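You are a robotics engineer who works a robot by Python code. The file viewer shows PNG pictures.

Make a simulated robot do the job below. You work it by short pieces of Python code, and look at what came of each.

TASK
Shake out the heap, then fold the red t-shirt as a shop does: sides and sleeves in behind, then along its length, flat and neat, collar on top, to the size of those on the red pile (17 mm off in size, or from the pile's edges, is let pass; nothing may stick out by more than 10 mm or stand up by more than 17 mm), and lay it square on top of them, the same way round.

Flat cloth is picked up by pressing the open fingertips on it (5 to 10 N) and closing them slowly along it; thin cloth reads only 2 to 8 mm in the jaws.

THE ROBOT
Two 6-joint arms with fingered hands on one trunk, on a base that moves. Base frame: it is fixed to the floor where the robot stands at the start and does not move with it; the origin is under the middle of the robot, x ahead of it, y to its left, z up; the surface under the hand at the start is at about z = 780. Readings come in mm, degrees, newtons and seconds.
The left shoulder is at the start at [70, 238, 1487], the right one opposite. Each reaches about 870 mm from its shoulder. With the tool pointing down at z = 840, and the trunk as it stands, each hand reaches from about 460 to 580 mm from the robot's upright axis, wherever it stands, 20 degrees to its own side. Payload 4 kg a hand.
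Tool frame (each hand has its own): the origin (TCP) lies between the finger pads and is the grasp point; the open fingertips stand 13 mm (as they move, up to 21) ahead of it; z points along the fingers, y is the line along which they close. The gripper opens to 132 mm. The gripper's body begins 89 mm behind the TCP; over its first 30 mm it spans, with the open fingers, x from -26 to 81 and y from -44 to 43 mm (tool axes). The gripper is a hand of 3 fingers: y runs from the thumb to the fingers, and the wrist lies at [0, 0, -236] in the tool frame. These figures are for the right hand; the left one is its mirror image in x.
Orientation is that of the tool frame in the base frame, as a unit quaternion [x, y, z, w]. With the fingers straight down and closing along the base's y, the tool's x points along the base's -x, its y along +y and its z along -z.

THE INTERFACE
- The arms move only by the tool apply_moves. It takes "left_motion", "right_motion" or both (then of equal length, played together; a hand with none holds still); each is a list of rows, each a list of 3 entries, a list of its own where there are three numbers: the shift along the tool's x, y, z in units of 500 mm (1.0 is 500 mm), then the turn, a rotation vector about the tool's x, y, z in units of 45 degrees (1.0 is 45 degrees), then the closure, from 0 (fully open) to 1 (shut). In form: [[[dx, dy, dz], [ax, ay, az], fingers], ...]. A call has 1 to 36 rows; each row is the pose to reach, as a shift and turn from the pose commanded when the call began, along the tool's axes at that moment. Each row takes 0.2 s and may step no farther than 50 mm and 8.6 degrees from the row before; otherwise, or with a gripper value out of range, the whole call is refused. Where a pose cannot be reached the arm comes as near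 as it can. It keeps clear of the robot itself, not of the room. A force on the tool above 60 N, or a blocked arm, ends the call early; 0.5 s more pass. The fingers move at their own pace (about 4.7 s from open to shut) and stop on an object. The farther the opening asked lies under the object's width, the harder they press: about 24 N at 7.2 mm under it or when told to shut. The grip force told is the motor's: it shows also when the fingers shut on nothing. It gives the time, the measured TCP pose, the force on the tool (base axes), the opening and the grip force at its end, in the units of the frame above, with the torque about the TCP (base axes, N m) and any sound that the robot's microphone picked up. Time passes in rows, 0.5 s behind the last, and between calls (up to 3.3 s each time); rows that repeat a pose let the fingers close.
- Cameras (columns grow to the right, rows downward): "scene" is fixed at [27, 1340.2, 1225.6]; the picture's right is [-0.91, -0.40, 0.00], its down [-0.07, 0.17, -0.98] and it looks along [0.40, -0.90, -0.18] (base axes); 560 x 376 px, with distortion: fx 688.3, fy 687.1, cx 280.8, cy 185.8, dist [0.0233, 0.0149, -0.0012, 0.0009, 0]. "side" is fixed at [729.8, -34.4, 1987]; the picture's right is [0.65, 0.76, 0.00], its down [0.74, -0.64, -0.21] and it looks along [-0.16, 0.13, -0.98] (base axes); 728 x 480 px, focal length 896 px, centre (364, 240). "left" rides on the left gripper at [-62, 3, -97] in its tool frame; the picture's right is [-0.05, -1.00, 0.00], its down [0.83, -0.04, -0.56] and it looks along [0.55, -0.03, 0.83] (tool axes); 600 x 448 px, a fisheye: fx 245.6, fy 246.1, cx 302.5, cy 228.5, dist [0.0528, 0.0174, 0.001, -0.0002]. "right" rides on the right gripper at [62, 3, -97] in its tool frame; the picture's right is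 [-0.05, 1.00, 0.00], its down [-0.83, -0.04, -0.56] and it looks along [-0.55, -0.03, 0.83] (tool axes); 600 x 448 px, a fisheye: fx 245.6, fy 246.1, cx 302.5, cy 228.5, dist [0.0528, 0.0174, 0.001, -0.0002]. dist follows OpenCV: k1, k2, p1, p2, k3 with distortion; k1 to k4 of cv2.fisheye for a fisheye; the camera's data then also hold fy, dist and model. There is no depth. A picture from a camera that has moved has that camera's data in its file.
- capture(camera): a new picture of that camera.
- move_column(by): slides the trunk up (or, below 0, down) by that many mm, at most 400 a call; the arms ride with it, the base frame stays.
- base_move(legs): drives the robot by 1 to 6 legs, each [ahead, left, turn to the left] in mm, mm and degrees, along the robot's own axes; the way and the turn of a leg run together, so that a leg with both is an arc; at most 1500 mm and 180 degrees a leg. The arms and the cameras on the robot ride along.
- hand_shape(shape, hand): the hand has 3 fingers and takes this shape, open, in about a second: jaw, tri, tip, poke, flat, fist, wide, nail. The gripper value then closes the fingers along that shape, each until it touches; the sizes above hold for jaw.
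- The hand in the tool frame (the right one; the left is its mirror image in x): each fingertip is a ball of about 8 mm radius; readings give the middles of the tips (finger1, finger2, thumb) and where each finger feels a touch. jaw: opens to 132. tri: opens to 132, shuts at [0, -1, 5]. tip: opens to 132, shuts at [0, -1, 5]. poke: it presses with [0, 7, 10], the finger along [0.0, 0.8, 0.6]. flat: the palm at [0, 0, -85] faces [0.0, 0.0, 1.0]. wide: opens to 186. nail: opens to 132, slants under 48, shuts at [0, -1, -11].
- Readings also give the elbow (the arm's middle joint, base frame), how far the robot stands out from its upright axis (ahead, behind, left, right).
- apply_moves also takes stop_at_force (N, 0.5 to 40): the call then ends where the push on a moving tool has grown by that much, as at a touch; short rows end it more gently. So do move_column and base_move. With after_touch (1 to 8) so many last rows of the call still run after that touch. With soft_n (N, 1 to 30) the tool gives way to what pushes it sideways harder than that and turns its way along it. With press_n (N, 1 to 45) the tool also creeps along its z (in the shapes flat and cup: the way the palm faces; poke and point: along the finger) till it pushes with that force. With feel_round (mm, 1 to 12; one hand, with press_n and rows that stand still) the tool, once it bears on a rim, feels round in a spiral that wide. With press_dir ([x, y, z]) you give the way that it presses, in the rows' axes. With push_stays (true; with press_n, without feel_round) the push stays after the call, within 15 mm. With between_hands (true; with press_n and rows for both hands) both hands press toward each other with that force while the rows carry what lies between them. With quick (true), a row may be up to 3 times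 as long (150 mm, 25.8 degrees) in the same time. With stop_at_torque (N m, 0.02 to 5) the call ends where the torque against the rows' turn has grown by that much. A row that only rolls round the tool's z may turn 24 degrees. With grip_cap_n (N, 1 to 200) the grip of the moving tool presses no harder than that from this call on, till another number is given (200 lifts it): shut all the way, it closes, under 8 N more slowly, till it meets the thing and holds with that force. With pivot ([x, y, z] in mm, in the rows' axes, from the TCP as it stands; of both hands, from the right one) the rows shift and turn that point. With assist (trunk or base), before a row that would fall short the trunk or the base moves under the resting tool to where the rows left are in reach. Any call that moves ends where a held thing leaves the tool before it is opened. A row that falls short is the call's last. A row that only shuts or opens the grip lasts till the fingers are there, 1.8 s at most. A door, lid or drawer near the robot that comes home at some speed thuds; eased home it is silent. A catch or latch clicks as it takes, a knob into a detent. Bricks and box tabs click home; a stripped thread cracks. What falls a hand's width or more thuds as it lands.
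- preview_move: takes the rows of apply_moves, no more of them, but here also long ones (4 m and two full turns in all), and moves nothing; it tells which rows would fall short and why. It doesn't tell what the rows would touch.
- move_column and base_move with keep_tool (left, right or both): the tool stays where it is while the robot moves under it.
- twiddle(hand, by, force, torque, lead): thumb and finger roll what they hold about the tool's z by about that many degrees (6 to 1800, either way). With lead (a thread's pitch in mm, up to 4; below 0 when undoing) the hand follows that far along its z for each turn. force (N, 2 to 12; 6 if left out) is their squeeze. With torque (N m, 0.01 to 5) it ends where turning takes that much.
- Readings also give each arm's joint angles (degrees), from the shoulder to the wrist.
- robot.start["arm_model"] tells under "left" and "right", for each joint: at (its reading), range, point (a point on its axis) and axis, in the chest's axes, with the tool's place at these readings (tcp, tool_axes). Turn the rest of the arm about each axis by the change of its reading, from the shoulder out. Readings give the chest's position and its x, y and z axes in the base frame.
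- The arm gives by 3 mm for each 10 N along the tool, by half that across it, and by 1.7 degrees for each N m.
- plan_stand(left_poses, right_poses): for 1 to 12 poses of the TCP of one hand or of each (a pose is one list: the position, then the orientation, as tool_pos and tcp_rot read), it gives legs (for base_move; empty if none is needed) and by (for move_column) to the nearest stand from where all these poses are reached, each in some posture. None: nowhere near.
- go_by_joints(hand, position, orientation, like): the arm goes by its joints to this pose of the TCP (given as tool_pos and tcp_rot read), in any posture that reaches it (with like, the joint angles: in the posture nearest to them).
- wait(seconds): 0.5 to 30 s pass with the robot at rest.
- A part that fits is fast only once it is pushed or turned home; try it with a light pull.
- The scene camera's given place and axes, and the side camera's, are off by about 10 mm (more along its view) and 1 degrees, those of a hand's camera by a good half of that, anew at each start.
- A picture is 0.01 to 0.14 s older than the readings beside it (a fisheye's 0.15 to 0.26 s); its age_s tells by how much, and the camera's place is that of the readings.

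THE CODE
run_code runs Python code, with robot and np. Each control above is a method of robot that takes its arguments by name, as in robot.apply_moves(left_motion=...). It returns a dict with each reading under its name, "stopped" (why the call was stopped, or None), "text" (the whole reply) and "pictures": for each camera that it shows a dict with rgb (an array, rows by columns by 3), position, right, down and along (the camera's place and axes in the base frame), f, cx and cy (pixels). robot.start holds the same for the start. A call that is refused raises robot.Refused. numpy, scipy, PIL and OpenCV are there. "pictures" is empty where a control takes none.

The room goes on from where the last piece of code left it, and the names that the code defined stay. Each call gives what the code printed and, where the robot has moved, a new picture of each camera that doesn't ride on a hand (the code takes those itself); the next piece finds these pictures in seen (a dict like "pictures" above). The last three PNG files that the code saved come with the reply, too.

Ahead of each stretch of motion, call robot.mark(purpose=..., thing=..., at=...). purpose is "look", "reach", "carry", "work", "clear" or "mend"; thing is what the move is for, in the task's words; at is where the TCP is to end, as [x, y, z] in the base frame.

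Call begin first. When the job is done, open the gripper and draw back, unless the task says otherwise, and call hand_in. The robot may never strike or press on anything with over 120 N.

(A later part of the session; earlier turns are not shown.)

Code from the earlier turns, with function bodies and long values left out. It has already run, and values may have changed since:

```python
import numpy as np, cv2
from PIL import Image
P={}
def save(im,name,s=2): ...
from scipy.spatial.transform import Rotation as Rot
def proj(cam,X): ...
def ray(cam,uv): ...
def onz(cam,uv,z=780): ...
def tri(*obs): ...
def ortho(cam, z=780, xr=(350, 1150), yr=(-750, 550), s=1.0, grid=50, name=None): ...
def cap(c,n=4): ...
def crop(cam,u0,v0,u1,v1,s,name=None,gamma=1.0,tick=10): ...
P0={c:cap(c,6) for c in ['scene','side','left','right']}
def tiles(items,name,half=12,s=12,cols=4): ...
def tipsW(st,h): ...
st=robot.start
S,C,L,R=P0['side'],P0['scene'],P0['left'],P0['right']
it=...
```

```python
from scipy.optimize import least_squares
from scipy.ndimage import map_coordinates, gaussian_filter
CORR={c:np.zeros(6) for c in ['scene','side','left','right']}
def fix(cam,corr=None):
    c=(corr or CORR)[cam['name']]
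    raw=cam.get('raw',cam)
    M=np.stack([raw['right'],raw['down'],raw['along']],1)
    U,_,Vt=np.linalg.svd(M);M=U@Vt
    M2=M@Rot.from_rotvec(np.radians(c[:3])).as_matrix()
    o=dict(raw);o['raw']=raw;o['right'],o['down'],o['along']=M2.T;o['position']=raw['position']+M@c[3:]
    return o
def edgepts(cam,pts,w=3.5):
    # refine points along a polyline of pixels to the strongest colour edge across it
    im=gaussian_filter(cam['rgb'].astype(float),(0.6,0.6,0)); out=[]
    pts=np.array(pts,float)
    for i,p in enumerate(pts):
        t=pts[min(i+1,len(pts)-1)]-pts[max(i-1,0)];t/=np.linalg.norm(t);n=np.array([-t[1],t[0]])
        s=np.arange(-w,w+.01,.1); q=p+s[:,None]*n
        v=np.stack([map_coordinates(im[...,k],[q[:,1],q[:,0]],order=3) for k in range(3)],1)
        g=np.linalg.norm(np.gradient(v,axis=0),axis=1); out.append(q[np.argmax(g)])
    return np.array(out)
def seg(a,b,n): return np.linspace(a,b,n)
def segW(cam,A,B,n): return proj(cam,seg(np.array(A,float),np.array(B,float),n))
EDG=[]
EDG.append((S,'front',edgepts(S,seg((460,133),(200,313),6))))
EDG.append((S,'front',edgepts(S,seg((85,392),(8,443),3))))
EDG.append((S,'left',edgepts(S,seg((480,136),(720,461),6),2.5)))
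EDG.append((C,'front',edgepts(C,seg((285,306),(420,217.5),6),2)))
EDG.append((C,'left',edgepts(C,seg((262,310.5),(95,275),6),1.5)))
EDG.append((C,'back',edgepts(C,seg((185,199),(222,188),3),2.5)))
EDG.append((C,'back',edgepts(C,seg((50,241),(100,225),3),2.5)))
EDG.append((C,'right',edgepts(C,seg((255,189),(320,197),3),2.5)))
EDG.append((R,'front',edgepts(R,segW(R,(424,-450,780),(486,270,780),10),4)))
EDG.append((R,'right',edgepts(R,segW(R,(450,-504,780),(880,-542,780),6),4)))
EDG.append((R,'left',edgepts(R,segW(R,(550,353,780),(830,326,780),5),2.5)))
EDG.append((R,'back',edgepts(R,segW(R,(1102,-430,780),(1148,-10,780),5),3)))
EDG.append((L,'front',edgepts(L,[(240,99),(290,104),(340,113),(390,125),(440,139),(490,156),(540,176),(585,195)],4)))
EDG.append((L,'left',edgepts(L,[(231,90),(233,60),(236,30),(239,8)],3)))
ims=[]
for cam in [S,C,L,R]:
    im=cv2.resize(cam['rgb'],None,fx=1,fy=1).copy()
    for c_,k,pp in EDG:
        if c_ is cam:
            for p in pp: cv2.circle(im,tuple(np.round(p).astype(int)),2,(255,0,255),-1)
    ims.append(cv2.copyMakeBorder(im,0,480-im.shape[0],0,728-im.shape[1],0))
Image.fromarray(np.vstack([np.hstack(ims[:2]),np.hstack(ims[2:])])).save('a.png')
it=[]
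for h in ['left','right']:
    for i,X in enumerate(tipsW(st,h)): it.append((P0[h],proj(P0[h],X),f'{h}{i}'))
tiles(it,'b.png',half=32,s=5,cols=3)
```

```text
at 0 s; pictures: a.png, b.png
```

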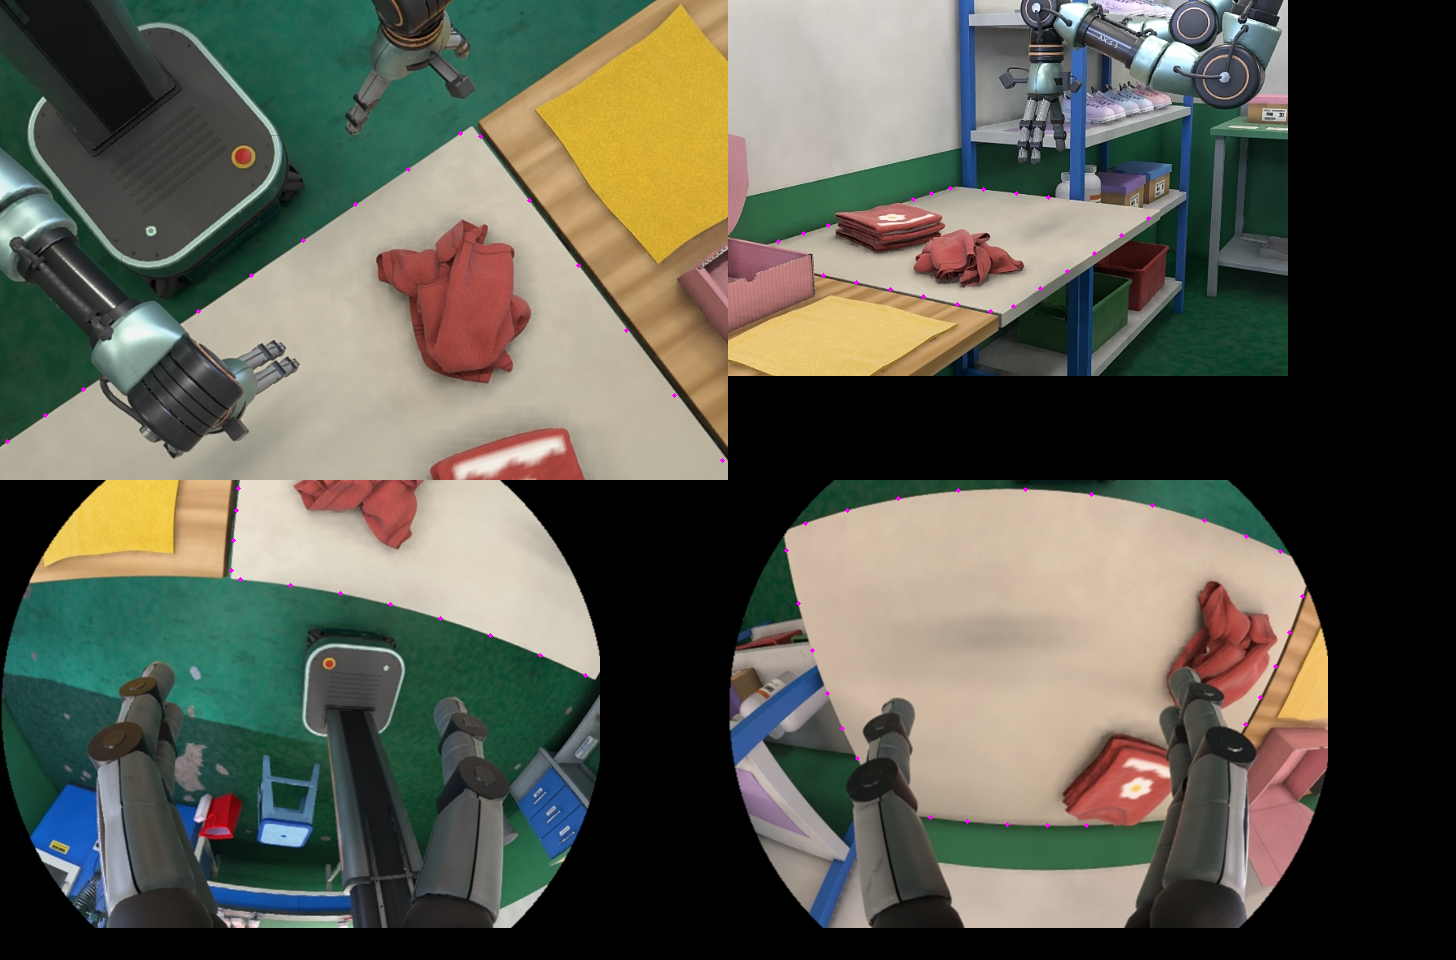

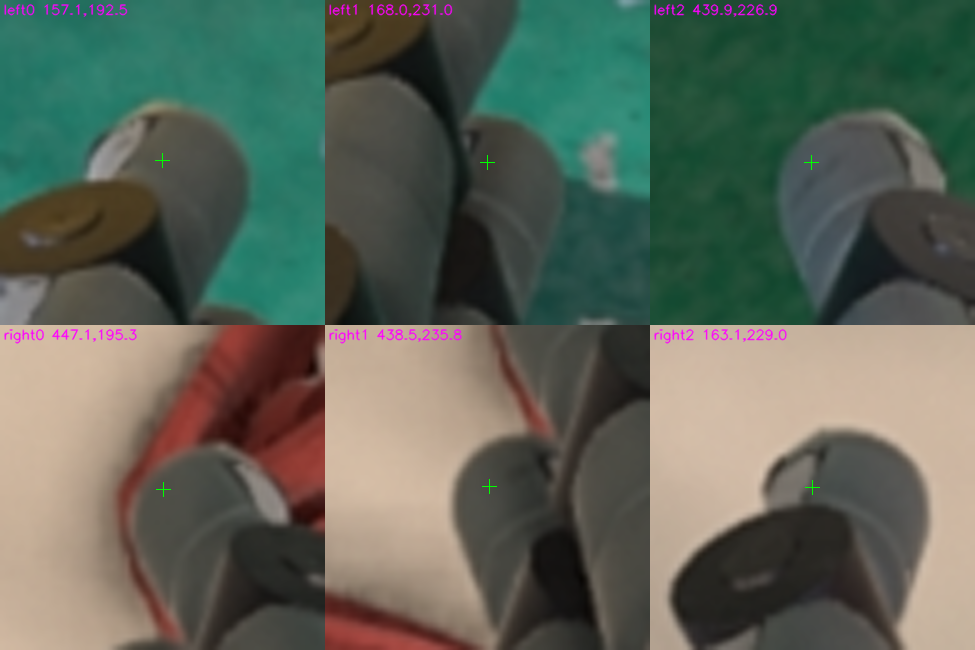

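```python
tl=tipsW(st,'left');tr=tipsW(st,'right')
KNOWN=[(C,tl[0],(294.0,158.4),.7),(C,tl[1],(307.1,159.4),.7),(C,tl[2],(332.2,147.2),.7),
(S,tl[2],(352,127.3),1.5),(S,tl[0],(461,52.3),1.5),(S,tr[0],(278,349),3),(S,tr[1],(293,365.5),3),
(L,tl[0],(159.9,196.1),2),(L,tl[1],(170.2,234.8),2),(L,tl[2],(447.9,231.3),2),
(R,tr[0],(455.3,201.3),2),(R,tr[1],(444.1,238.8),2),(R,tr[2],(172.1,232.2),2)]
TIE={'Y1':[(S,(534.6,109.3)),(C,(229.5,323.2)),(L,(173.3,73.3))],
'Y2':[(S,(657.8,263.7)),(C,(103,294.5)),(R,(548,237.3))],
'Y3':[(S,(680.8,3.2)),(L,(44,86.5))],
'W':[(S,(478,121)),(C,(269.5,315.5))],
'flower':[(C,(163.5,216.7)),(R,(407.3,307.6))],
}
names=['scene','side','left','right']
def bundle(verbose=True):
    keys=list(TIE)
    x0=np.concatenate([CORR[n] for n in names]+[[780,-5.5,470,350,-510,1150]]+[tri(*[(fix(c),uv) for c,uv in TIE[k]])[0] for k in keys])
    def res(x,split=False):
        corr={n:x[6*i:6*i+6] for i,n in enumerate(names)}
        zt,a,df,dl,dr,db=x[24:30]; a=np.radians(a); e1=np.array([np.cos(a),np.sin(a),0]); e2=np.array([-np.sin(a),np.cos(a),0])
        r={}
        cache={}
        def F(c):
            if id(c) not in cache: cache[id(c)]=fix(c,corr)
            return cache[id(c)]
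        r['prior']=np.concatenate([corr[n]/(np.array([1,1,1,10,10,15]) if i<2 else np.array([.6,.6,.6,4,4,5])) for i,n in enumerate(names)]+[[(zt-ZT[0])/ZT[1]]])
        r['known']=np.concatenate([(proj(F(c),X)-uv)/s for c,X,uv,s in KNOWN])
        r['tie']=np.concatenate([(proj(F(c),x[30+3*i:33+3*i])-uv)/.7 for i,k in enumerate(keys) for c,uv in TIE[k]])
        ee=[]
        for c,k,pp in EDG:
            cam=F(c); n,t,d={'front':(e1,e2,df),'back':(e1,e2,db),'left':(e2,e1,dl),'right':(e2,e1,dr)}[k]
            p0=n*d+[0,0,zt]; pn=np.cross(t,p0-cam['position']);pn/=np.linalg.norm(pn)
            ee+= [ray(cam,p)@pn*cam['f']/.8 for p in pp]
        r['edge']=np.array(ee)
        return r if split else np.concatenate(list(r.values()))
    s=least_squares(res,x0,loss='soft_l1')
    for i,n in enumerate(names): CORR[n]=s.x[6*i:6*i+6].copy()
    if verbose:
        for n in names: print(n,CORR[n].round(2))
        print('table',s.x[24:30].round(1))
        for i,k in enumerate(keys): print(k,s.x[30+3*i:33+3*i].round(1))
        for k,v in res(s.x,True).items(): print(k,v.round(1))
    return s
ZT=[780,3]
s_=bundle()
```

```text
scene [-1.06 -0.61  0.13 -3.28 -0.68 -7.18]
side [ -0.46  -0.62  -0.15  -0.29 -13.86  -4.46]
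left [-0.05  0.38 -0.11 -4.18 -2.31  2.68]
right [-0.32 -0.64 -0.12 -3.25 -2.67 -1.37]
table [ 778.9   -5.6  461.9  394.5 -468.8 1144.8]
Y1 [539.1 429.  785.6]
Y2 [811.9 405.9 785.3]
Y3 [558.5 698.2 786.7]
W [499.5 358.9 779.2]
flower [919.9  46.5 835.7]
prior [-1.1 -0.6  0.1 -0.3 -0.1 -0.5 -0.5 -0.6 -0.2 -0.  -1.4 -0.3 -0.1  0.6
 -0.2 -1.  -0.6  0.5 -0.5 -1.1 -0.2 -0.8 -0.7 -0.3 -0.4]
known [ 0.1  0.8  0.2  0.1  0.1 -1.   0.8 -0.5 -0.3  0.3 -0.4  0.7 -0.6  0.7
 -0.3 -0.3  0.1  0.1 -0.4  0.  -0.6 -0.6  0.4  0.4  0.1  0.1]
tie [-0.3 -0.3 -0.4 -0.   0.1 -0.1 -0.5  0.2 -0.4  0.2  0.8  0.2  0.1  0.1
 -0.   0.2  0.4  0.1  0.5 -0.   0.4  0.7  0.1  0.7]
edge [ 0.3  0.1  0.2 -0.  -0.   0.2 -0.3 -0.3 -0.4  0.1  0.5  0.9 -0.3 -1.4
 -2.6  0.5  0.2  0.1  0.2  0.1 -0.1 -0.1 -0.1  0.   0.2  0.2 -0.   0.2
 -0.  -0.1 -0.1  0.2  0.1  0.  -0.2 -0.1 -0.1 -0.2 -0.1  0.1  0.1 -0.2
  0.1 -0.  -0.   0.2  0.  -0.2  0.3  0.2 -0.  -0.3  0.3  0.3  0.3  0.3
  0.2 -0.3 -0.1  0.   0.1  0.1 -0.   0.  -0.2 -0.2  0.2  0.1  0.1  0.
 -0.1  0.2  0.1  0. ]
at 0 s; pictures: none, as the robot has not moved
```

```python
S,C,L,R=[fix(P0[c]) for c in ['side','scene','left','right']]
a=ortho(R,z=836,xr=(760,1100),yr=(-140,200),s=2);b=ortho(S,z=836,xr=(760,1100),yr=(-140,200),s=2);c=ortho(C,z=836,xr=(760,1100),yr=(-140,200),s=2)
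d=ortho(R,z=785,xr=(760,1100),yr=(-140,200),s=2)
Image.fromarray(np.vstack([np.hstack([a,b]),np.hstack([c,d])])).save('a.png')
ortho(S,z=820,xr=(520,820),yr=(40,340),s=3,name='b.png')
for nm,obs in {'hem loop':[(S,(470,233)),(C,(243,254))],'sleeve tip':[(S,(377,260)),(C,(295,264))],'hem right':[(S,(512,250)),(C,(210,268))],
 'seam tip':[(S,(418,286)),(C,(259,233))], 'top':[(S,(432,345)),(C,(233,229))],'hemlow':[(S,(462,220)),(C,(250,284))],'hemlow2':[(S,(485,224)),(C,(232,285))]}.items():
    print(nm,tri(*obs))
```

```text
hem loop (array([617.65473929, 229.0737478 , 835.9456649 ]), array([0.3, 0.3]))
sleeve tip (array([558.45176137, 117.40624816, 790.2730463 ]), array([1.2, 1.2]))
hem right (array([670.40508007, 262.3489459 , 810.92844488]), array([0.7, 0.7]))
seam tip (array([629.68971241, 129.53493009, 851.00215709]), array([2.1, 2.1]))
top (array([702.39983331,  96.41593089, 843.23097081]), array([7., 7.]))
hemlow (array([593.57657059, 245.03549357, 784.2679276 ]), array([1.2, 1.2]))
hemlow2 (array([619.59428361, 265.73698706, 785.27260409]), array([2.4, 2.4]))
at 0 s; pictures: a.png, b.png
```

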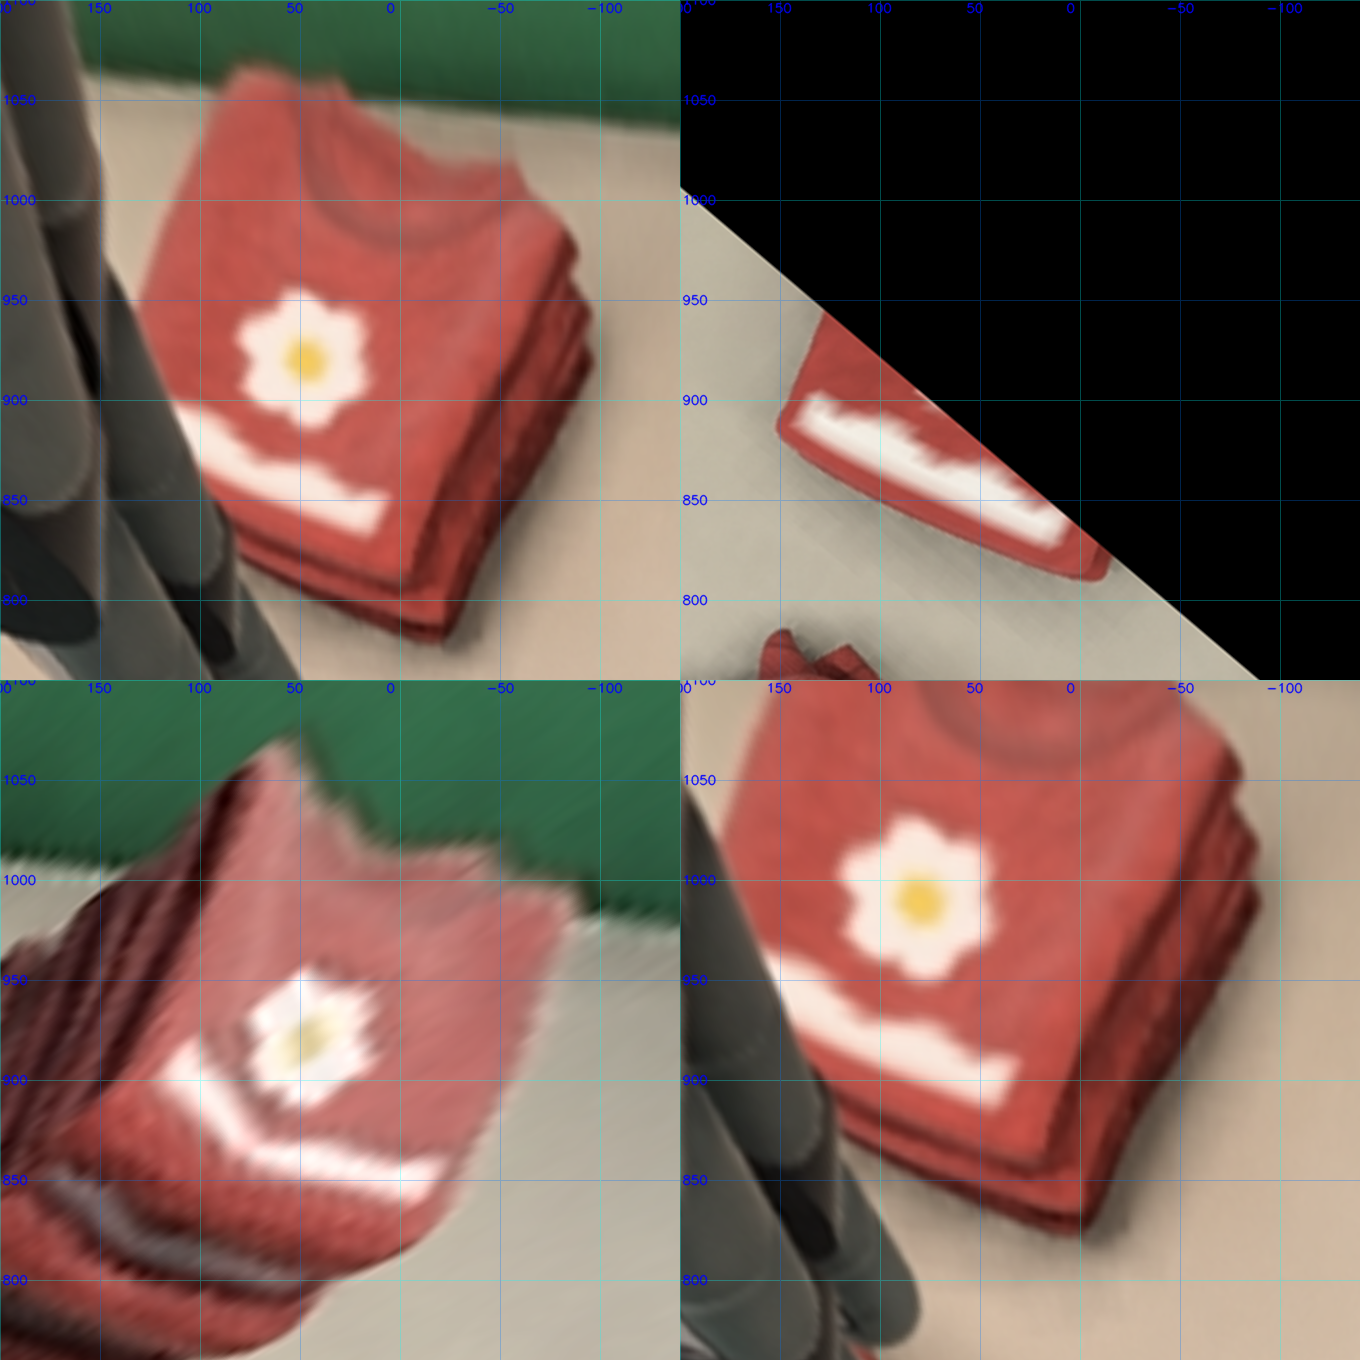

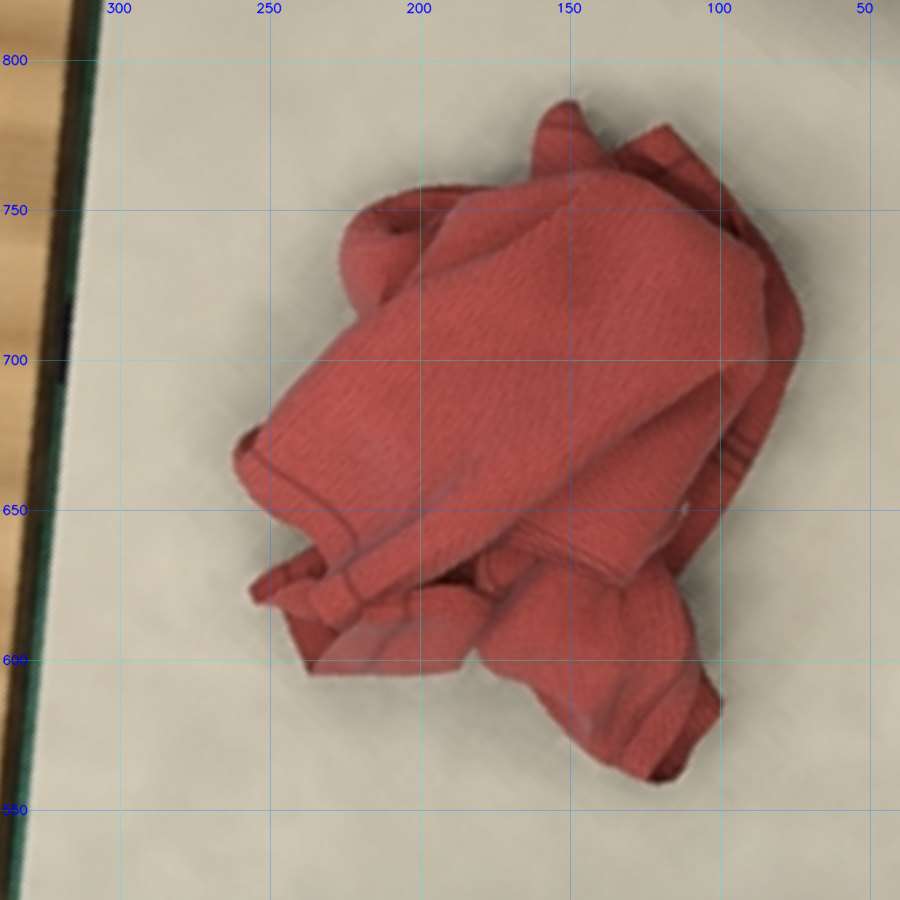

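```python
import time
AM=robot.start['arm_model']
def fk(h,q,full=False):
    m=AM[h]; Rm=np.eye(3); t=np.zeros(3); pts=[]
    for i in range(7):
        p=np.array(m['point'][i]); pts.append(Rm@p+t)
        ax=np.array(m['axis'][i]); n=np.linalg.norm(ax)
        if n<.5: continue
        Ri=Rot.from_rotvec(ax/n*np.radians(q[i]-m['at'][i])).as_matrix()
        t=t+Rm@(p-Ri@p); Rm=Rm@Ri
    A=np.array(m['tool_axes']).T
    return (Rm@np.array(m['tcp'])+t, Rm@A, np.array(pts)) if full else (Rm@np.array(m['tcp'])+t, Rm@A)
IDX=[0,1,3,4,5,6]
def ik(h,pos,Rm,chest,yaw=0,q0=None):
    Rz=Rot.from_euler('z',yaw,degrees=True).as_matrix()
    p=Rz.T@(np.array(pos,float)-np.array(chest,float)); Rt=Rz.T@Rm
    rg=np.array(AM[h]['range'])[IDX]
    def f(x):
        q=np.zeros(7);q[IDX]=x; a,b=fk(h,q)
        return np.concatenate([a-p,200*Rot.from_matrix(b@Rt.T).as_rotvec()])
    q0=np.array(AM[h]['at'] if q0 is None else q0,float)[IDX]
    s=least_squares(f,np.clip(q0,rg[:,0]+.5,rg[:,1]-.5),bounds=(rg[:,0],rg[:,1]),max_nfev=60)
    q=np.zeros(7);q[IDX]=s.x
    return q,np.linalg.norm(s.fun)
def Rdown(yaw=0,tilt=0,tdir=0):
    # fingers down; yaw: turn about the vertical from the start pose; tilt: fingers lean toward heading tdir
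    R0=Rot.from_euler('z',yaw,degrees=True)*Rot.from_quat([0,1,0,0])
    ax=np.array([np.sin(np.radians(tdir)),-np.cos(np.radians(tdir)),0])
    return (Rot.from_rotvec(ax*np.radians(tilt))*R0).as_matrix()
print(Rdown(0,30,0).round(2))
for cz in [1487,1400,1300,1200]:
    for z in [785,1000,1250]:
        for tilt in [0,45]:
            ok=[x for x in range(200,1000,25) if ik('left',(x,150,z),Rdown(0,tilt),(4,0,cz))[1]<2]
            print(cz,z,tilt,(ok[0],ok[-1]) if ok else None)
crop(L,270,0,440,90,7,'a.png',gamma=.8)
crop(S,365,230,465,350,9,'b.png',gamma=.8)
```

```text
[[-0.87  0.    0.5 ]
 [ 0.    1.    0.  ]
 [-0.5   0.   -0.87]]
1487 785 0 (200, 500)
1487 785 45 (200, 550)
1487 1000 0 (375, 650)
1487 1000 45 (450, 775)
1487 1250 0 (675, 700)
1487 1250 45 (625, 850)
1400 785 0 (200, 575)
1400 785 45 (200, 675)
1400 1000 0 (525, 675)
1400 1000 45 (550, 825)
1400 1250 0 (700, 700)
1400 1250 45 (625, 850)
1300 785 0 (350, 625)
1300 785 45 (400, 750)
1300 1000 0 (650, 700)
1300 1000 45 (600, 850)
1300 1250 0 (675, 675)
1300 1250 45 (625, 850)
1200 785 0 (475, 675)
1200 785 45 (550, 800)
1200 1000 0 (675, 700)
1200 1000 45 (625, 850)
1200 1250 0 None
1200 1250 45 (675, 825)
at 0 s; pictures: a.png, b.png
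```

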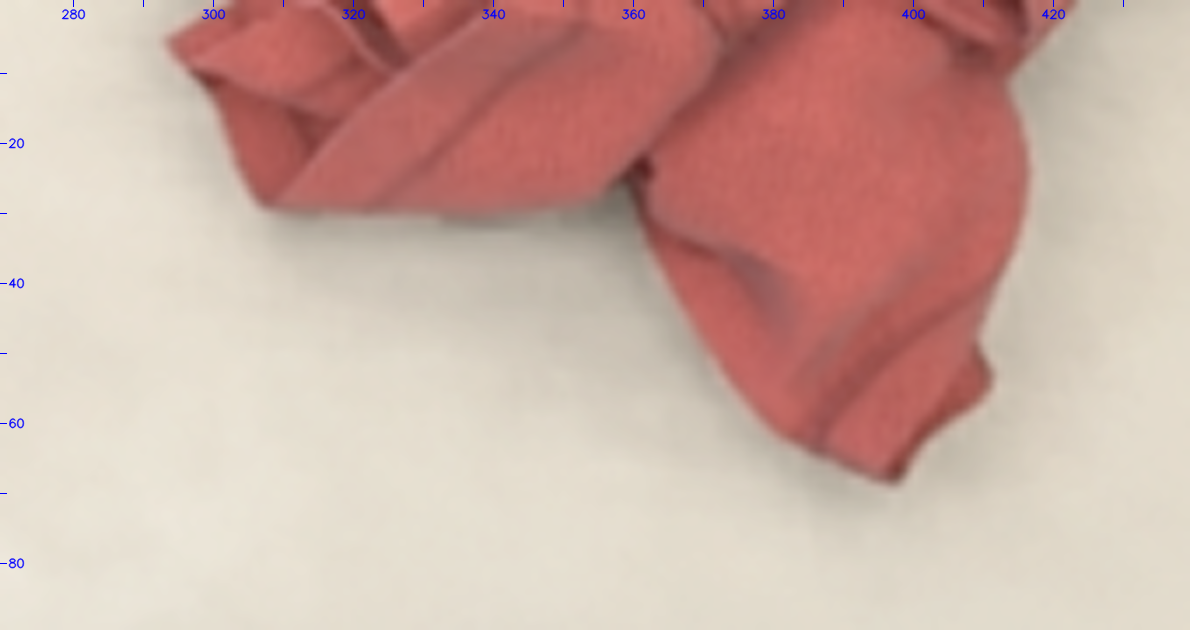

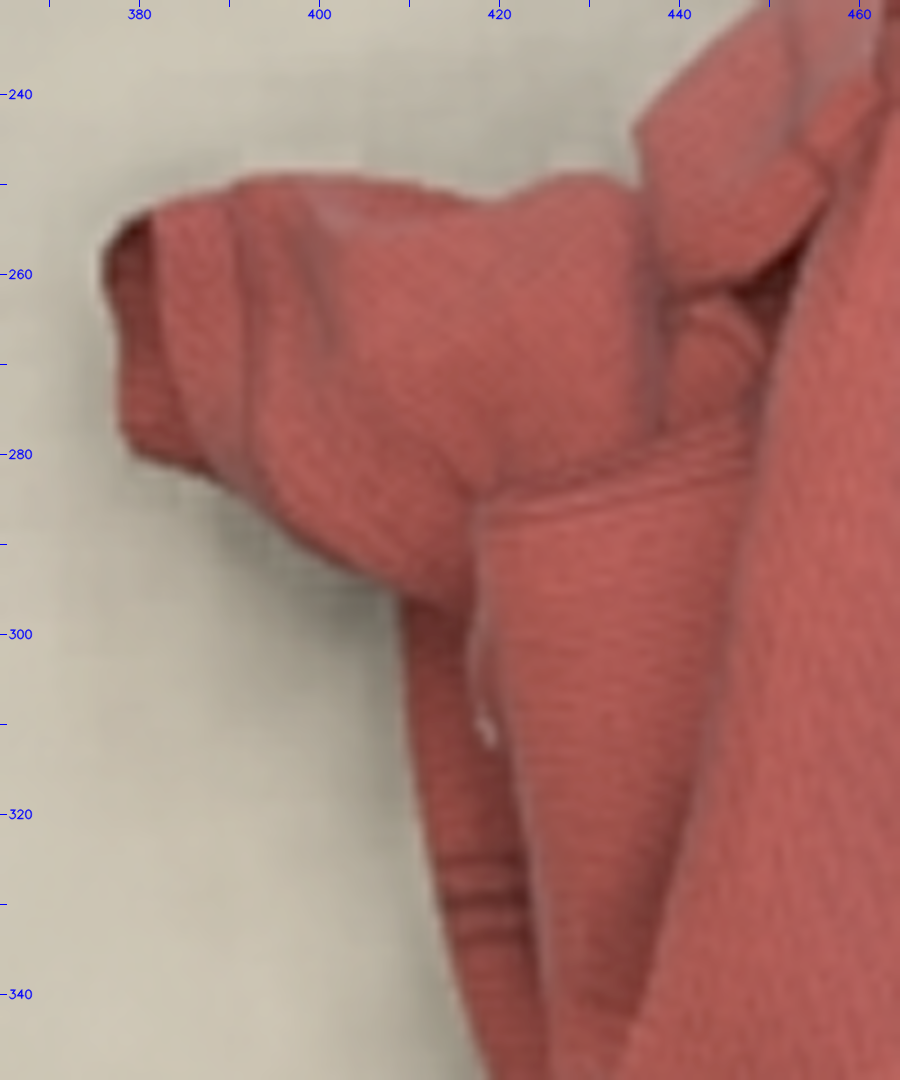

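```python
crop(C,180,230,460,376,5,'a.png',gamma=.6)
for X in [(540,310,700),(540,310,400),(460,-470,700),(460,-470,300),(1050,-530,300),(1050,-530,100),(280,0,300),(500,0,300),(500,0,700)]:
    print(X,proj(C,X).round())
# base outline
for nm,obs in {'estop':[(S,(243,156)),(L,(328.5,183.5))],'led':[(S,(151,231)),(L,(386,188))],'col1':[(S,(180,90)),(L,(327,228))],'col2':[(S,(94,155)),(L,(374,229))]}.items(): print(nm,tri(*obs))
ortho(S,z=300,xr=(-400,500),yr=(-450,450),s=1,name='b.png')
```

```text
(540, 310, 700) [261. 344.]
(540, 310, 400) [263. 493.]
(460, -470, 700) [412. 239.]
(460, -470, 300) [407. 373.]
(1050, -530, 300) [236. 331.]
(1050, -530, 100) [237. 387.]
(280, 0, 300) [435. 482.]
(500, 0, 300) [338. 457.]
(500, 0, 700) [340. 292.]
estop (array([142.27721409, 117.34177694, 236.33285148]), array([1.5, 1.5]))
led (array([ 146.36011719, -121.46101718,  246.43697043]), array([2.1, 2.1]))
col1 (array([-34.17936449, 106.17556035, 287.34693532]), array([4.8, 4.8]))
col2 (array([ -53.648817  , -111.79779453,  250.15487492]), array([2.9, 2.9]))
at 0 s; pictures: a.png, b.png
```

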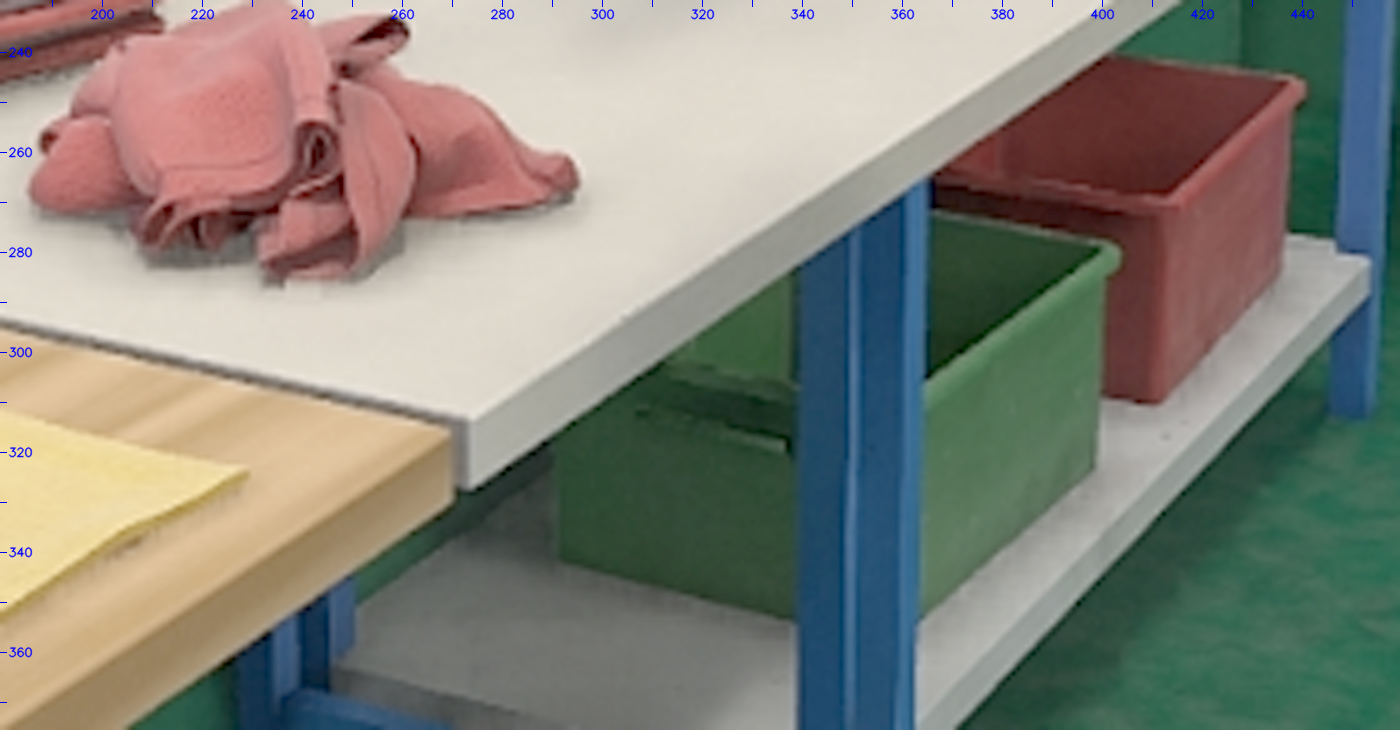

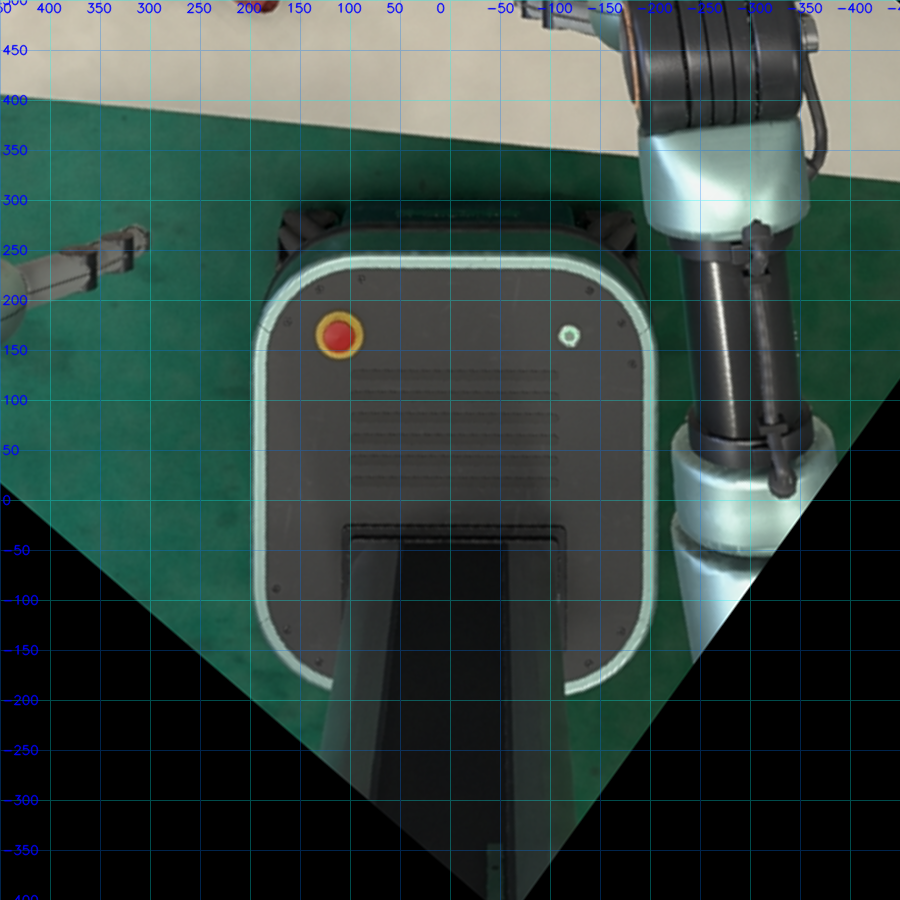

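```python
from scipy.spatial.transform import Slerp
from scipy.interpolate import PchipInterpolator, CubicSpline
ST=dict(robot.start); CMD={}; GR={'left':0.,'right':0.}; TIPLOG=[]
def meas(h): return np.array(ST[h+'_tool_pos'],float),Rot.from_quat(ST[h+'_tcp_rot']).as_matrix()
def sync(h=None):
    for k in ([h] if h else ['left','right']): CMD[k]=meas(k)
sync()
def upd(r,show=True):
    for k,v in r.items():
        if k not in('pictures',): ST[k]=v
    for h in ['left','right']:
        if h+'_fingertips' in r: TIPLOG.append((h,r.get(h+'_shape'),r[h+'_grip_width'],r[h+'_fingertips']))
    if show:
        print('t',r.get('clock'),'stopped:',r.get('stopped'),'base',r.get('robot x, y, heading'),'chest',r.get('chest position'))
        for h in ['left','right']:
            if h+'_tool_pos' in r: print(' ',h,r[h+'_tool_pos'],'F',r[h+'_contact_force'],'w',r[h+'_grip_width'],'gf',r[h+'_grasp_force'],'q',np.round(r[h+'_joint angles']).astype(int).tolist())
    return r
def g_of(w): return float(np.clip(1-w/132.,0,1))
def rows_of(h,path):
    p0,R0=CMD[h]
    return [[(R0.T@(np.array(p)-p0)/500).tolist(),(np.degrees(Rot.from_matrix(R0.T@Rm).as_rotvec())/45).tolist(),float(np.clip(g,0,1))] for p,Rm,g in path]
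def spline(h,wps,ns,ease=True,start=None):
    # wps: list of (pos,R,g); ns: rows per leg. smooth path from the commanded pose
    p0,R0,g0=start if start is not None else (*CMD[h],GR[h])
    W=[(p0,R0,g0)]+list(wps); T=np.concatenate([[0],np.cumsum(ns)]).astype(float); N=int(T[-1])
    t=np.arange(1,N+1,dtype=float)
    if ease:
        a=min(2.0,N/3); v=N/(N-a); t=np.where(t<a,v*t*t/(2*a),np.where(t>N-a,N-v*(N-t)**2/(2*a),v*(t-a/2)))
    Pp=np.array([w[0] for w in W],float)
    pos=PchipInterpolator(T,Pp)(t) if len(W)>2 else Pp[0]+(Pp[1]-Pp[0])*(t/N)[:,None]
    rr=Slerp(T,Rot.from_matrix([w[1] for w in W]))(np.clip(t,0,N)).as_matrix()
    gg=np.interp(np.arange(1,N+1),T,[w[2] for w in W])
    return list(zip(pos,rr,gg))
def steps(h,path):
    pp=[CMD[h]]+[(p,Rm) for p,Rm,g in path]
    return max(np.linalg.norm(b[0]-a[0]) for a,b in zip(pp,pp[1:])).round(1),max(np.degrees(Rot.from_matrix(a[1].T@b[1]).magnitude()) for a,b in zip(pp,pp[1:])).round(1)
def chk(h,path,base=None,cz=None,q0=None,verbose=True):
    bx,by,ba=base if base is not None else ST['robot x, y, heading']
    cz=cz or ST['chest position'][2]; q=q0 if q0 is not None else ST[h+'_joint angles']; out=[];Q=[]
    ch=np.array([bx+3.5*np.cos(np.radians(ba)),by+3.5*np.sin(np.radians(ba)),cz])
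    for p,Rm,g in path:
        q,e=ik(h,p,Rm,ch,ba,q); out.append(e);Q.append(q)
    Q=np.array(Q)
    if verbose: print(h,'err',np.round(out).astype(int).tolist(),'qmin',Q.min(0).round().tolist(),'qmax',Q.max(0).round().tolist())
    return np.array(out),Q
def pad(paths):
    n=max(len(p) for p in paths.values())
    return {h:list(p)+[p[-1]]*(n-len(p)) for h,p in paths.items()}
def prev(**paths):
    paths=pad(paths)
    for h,p in paths.items(): print(h,len(p),'max step',steps(h,p))
    r=robot.preview_move(**{h+'_motion':rows_of(h,p) for h,p in paths.items()}); print(r['text'])
def run(left=None,right=None,show=True,**kw):
    paths=pad({h:p for h,p in (('left',left),('right',right)) if p is not None})
    r=robot.apply_moves(**{h+'_motion':rows_of(h,p) for h,p in paths.items()},**kw); upd(r,show)
    for h,p in paths.items():
        GR[h]=p[-1][2]
        if r['stopped'] or 'press_n' in kw or 'assist' in kw: sync(h)
        else:
            CMD[h]=(np.array(p[-1][0],float),p[-1][1])
            d=meas(h)[0]-CMD[h][0]
            if np.linalg.norm(d)>2.5: print('  !',h,'off by',d.round(1))
    return r
def capf(c,n=3): return fix(cap(c,n))
# shelf post: vertical planes from the scene and right cameras
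def vplane(obs):
    A=[];b=[]
    for cam,uv in obs:
        d=ray(cam,uv);n=np.array([-d[1],d[0]]);n/=np.linalg.norm(n);A.append(n);b.append(n@cam['position'][:2])
    return np.linalg.solve(A,b)
print('post',vplane([(C,(350,150)),(R,(47,225))]))
print('shelf board z',[onz(C,(243,131),z).round() for z in (930,950,970)])
for b in [(150,-20,-15),(150,-60,-10),(170,0,-25)]:
    print(b)
    chk('left',[((575,122,900),Rdown(35),0),((575,122,790),Rdown(35),0),((620,120,1000),Rdown(0,20,0),0),((700,60,1150),Rdown(-45,50,-15),0),((730,0,1300),Rdown(-90,75,-25),0)],base=b)
```

```text
post [ 641.52569324 -467.11488332]
shelf board z [array([1153., -802.,  930.]), array([1077., -657.,  950.]), array([1002., -513.,  970.])]
(150, -20, -15)
left err [0, 0, 0, 0, 0] qmin [-13.0, -15.0, 0.0, 71.0, -5.0, -90.0, 4.0] qmax [-2.0, 2.0, 0.0, 137.0, 8.0, -60.0, 140.0]
(150, -60, -10)
left err [0, 0, 0, 0, 0] qmin [-11.0, -9.0, 0.0, 68.0, -2.0, -90.0, 5.0] qmax [1.0, 3.0, 0.0, 135.0, 14.0, -61.0, 135.0]
(170, 0, -25)
left err [0, 0, 0, 0, 8] qmin [-24.0, -0.0, 0.0, 80.0, -6.0, -88.0, 25.0] qmax [-12.0, 10.0, 0.0, 144.0, 9.0, -56.0, 153.0]
at 0 s; pictures: none, as the robot has not moved
```

```python
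robot.mark(purpose='reach',thing='red t-shirt (near sleeve in the heap)',at=[575,122,790])
r=upd(robot.base_move(legs=[[155,-47,-10]])); sync(); print(r['text'])
L1=capf('left');R1=capf('right');S1=capf('side');C1=capf('scene')
save(L1['rgb'],'a.png');save(R1['rgb'],'b.png')
ortho(L1,z=800,xr=(520,820),yr=(20,320),s=3,name='c.png')
```

```text
t 2.1 stopped: None base [150.5, -61.7, -10.0] chest [157.4, -61.6, 1486.8]
  left [649.8, 95.5, 1047.3] F [-0.1, 0.2, 0.4] w 132.0 gf 0.0 q [11, 0, 0, 104, 0, -115, 90]
  right [727.3, -295.1, 1016.2] F [-0.5, 0.2, -0.1] w 132.0 gf 0.0 q [39, -12, 0, 55, -9, -94, -83]
clock: 2.1
left_tool_pos: [649.8, 95.5, 1047.3]
left_tcp_rot: [0.087, 0.996, 0.0, -0.002]
left_contact_force: [-0.1, 0.2, 0.4]
left_torque: [-0.03, -0.01, -0.01]
left_grip_width: 132.0
left_grasp_force: 0.0
left_shape: jaw
left_fingertips: [[-11.6, 74.3, 5.3], [11.6, 73.5, 4.7], [0.5, -74.8, 3.8]]
left_joint angles: [11.1, 0.4, 0.0, 104.1, 0.4, -115.2, 90.1]
left_elbow: [351.0, 148.0, 1179.0]
right_tool_pos: [727.3, -295.1, 1016.2]
right_tcp_rot: [0.087, 0.996, 0.0, -0.002]
right_contact_force: [-0.5, 0.2, -0.1]
right_torque: [-0.04, -0.09, 0.01]
right_grip_width: 132.0
right_grasp_force: 0.0
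right_shape: jaw
right_fingertips: [[11.9, 73.3, 5.2], [-12.3, 74.1, 4.2], [0.5, -75.1, 3.5]]
right_joint angles: [38.7, -11.7, 0.0, 55.2, -9.2, -94.4, -83.3]
right_elbow: [406.0, -280.0, 1261.0]
trunk travel left (down, up): [-933.0, 7.0]
robot x, y, heading: [150.5, -61.7, -10.0]
stands out: [650.0, 250.0, 320.0, 300.0]
chest position: [157.4, -61.6, 1486.8]
chest axes: [[0.9849, -0.173, -0.0044], [0.173, 0.9849, 0.0003], [0.0043, -0.0011, 1.0]]
at 2 s; pictures: scene, side, a.png, b.png, c.png
```

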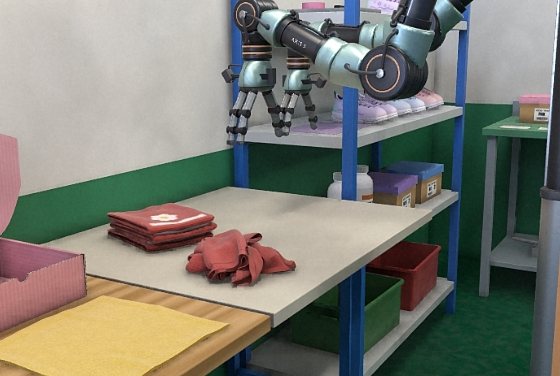

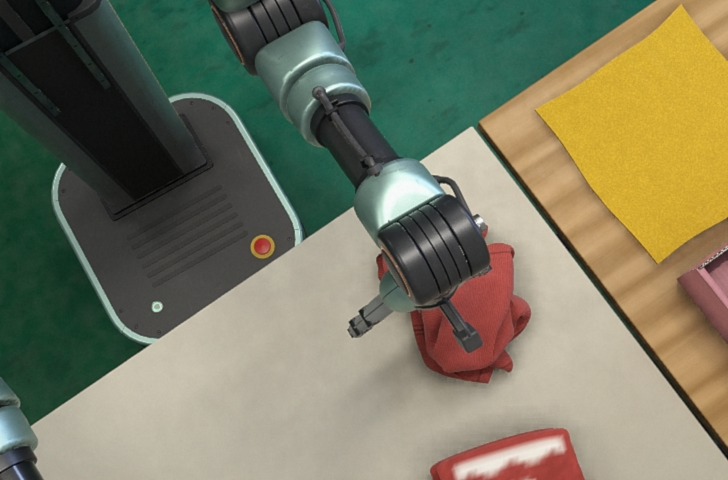

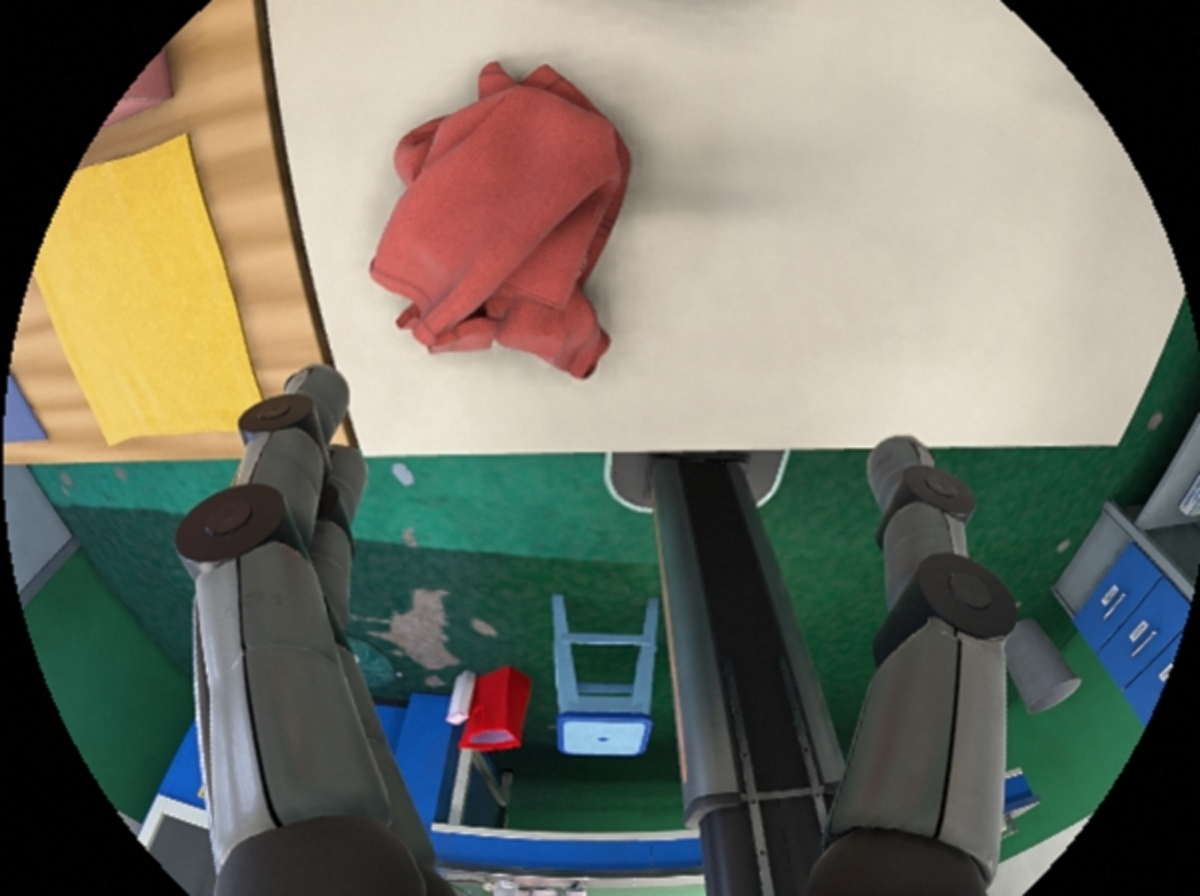

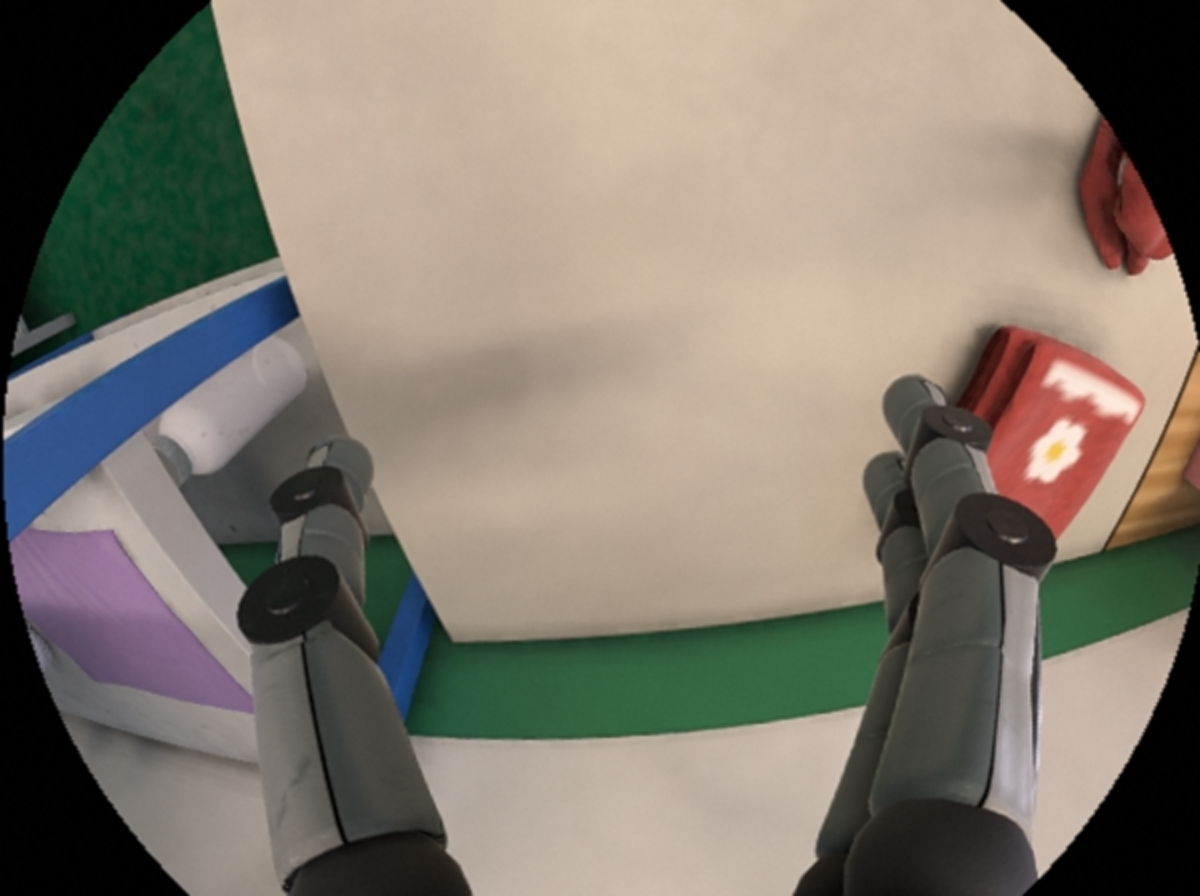

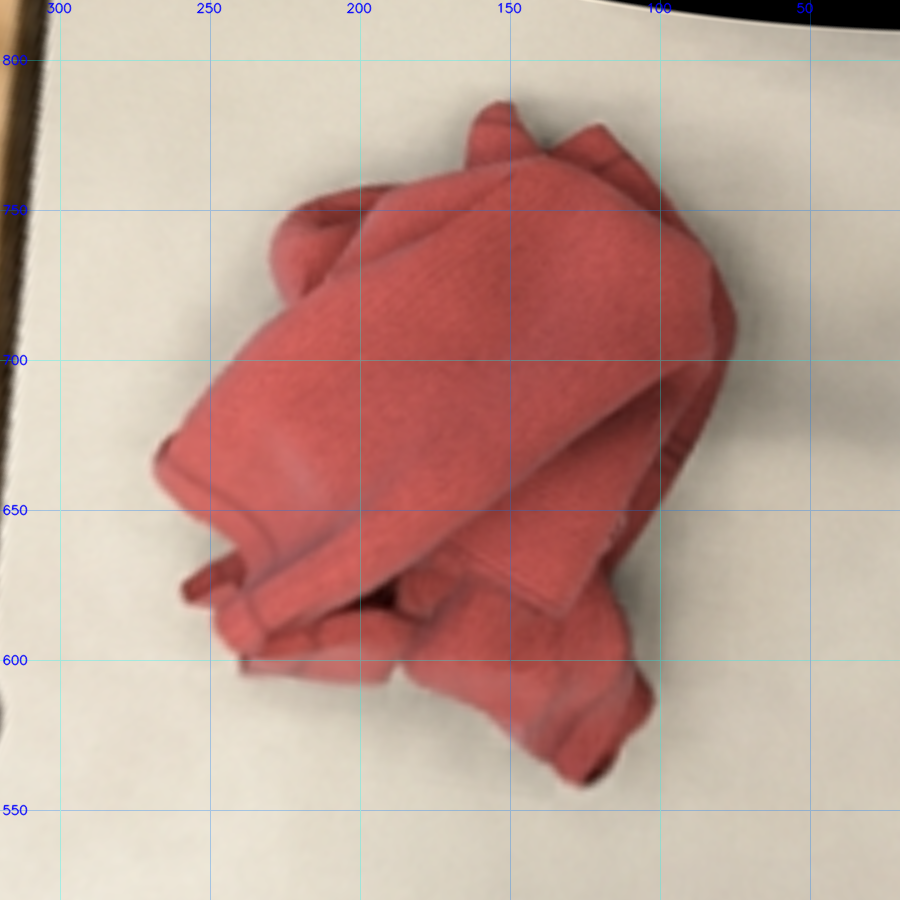

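```python
G1=np.array([583,126.]);Rg=Rdown(45)
p=spline('left',[((592,122,900),Rdown(38),g_of(100)),((*G1,812),Rg,g_of(80))],[7,5])
chk('left',p);print(steps('left',p))
r=run(left=p); print(r['left_fingertips'])
L2=capf('left');save(L2['rgb'],'a.png')
```

```text
left err [0, 0, 0, 0, 0, 0, 0, 0, 0, 0, 0, 0] qmin [-2.0, 1.0, 0.0, 73.0, 1.0, -114.0, 92.0] qmax [11.0, 3.0, 0.0, 102.0, 3.0, -73.0, 144.0]
(np.float64(29.9), np.float64(8.2))
t 5.6 stopped: None base [150.4, -61.7, -9.9] chest [154.5, -60.0, 1486.9]
  left [581.4, 126.7, 813.6] F [-0.1, 0.1, -0.1] w 78.2 gf 0.0 q [-1, 3, 0, 75, 3, -74, 144]
  right [726.2, -294.0, 1017.1] F [-0.4, 0.1, 0.1] w 132.0 gf 0.1 q [39, -12, 0, 55, -9, -94, -83]
[[-12.4, 47.3, 4.5], [11.6, 47.6, 4.7], [0.3, -48.9, 3.4]]
at 6 s; pictures: scene, side, a.png
```

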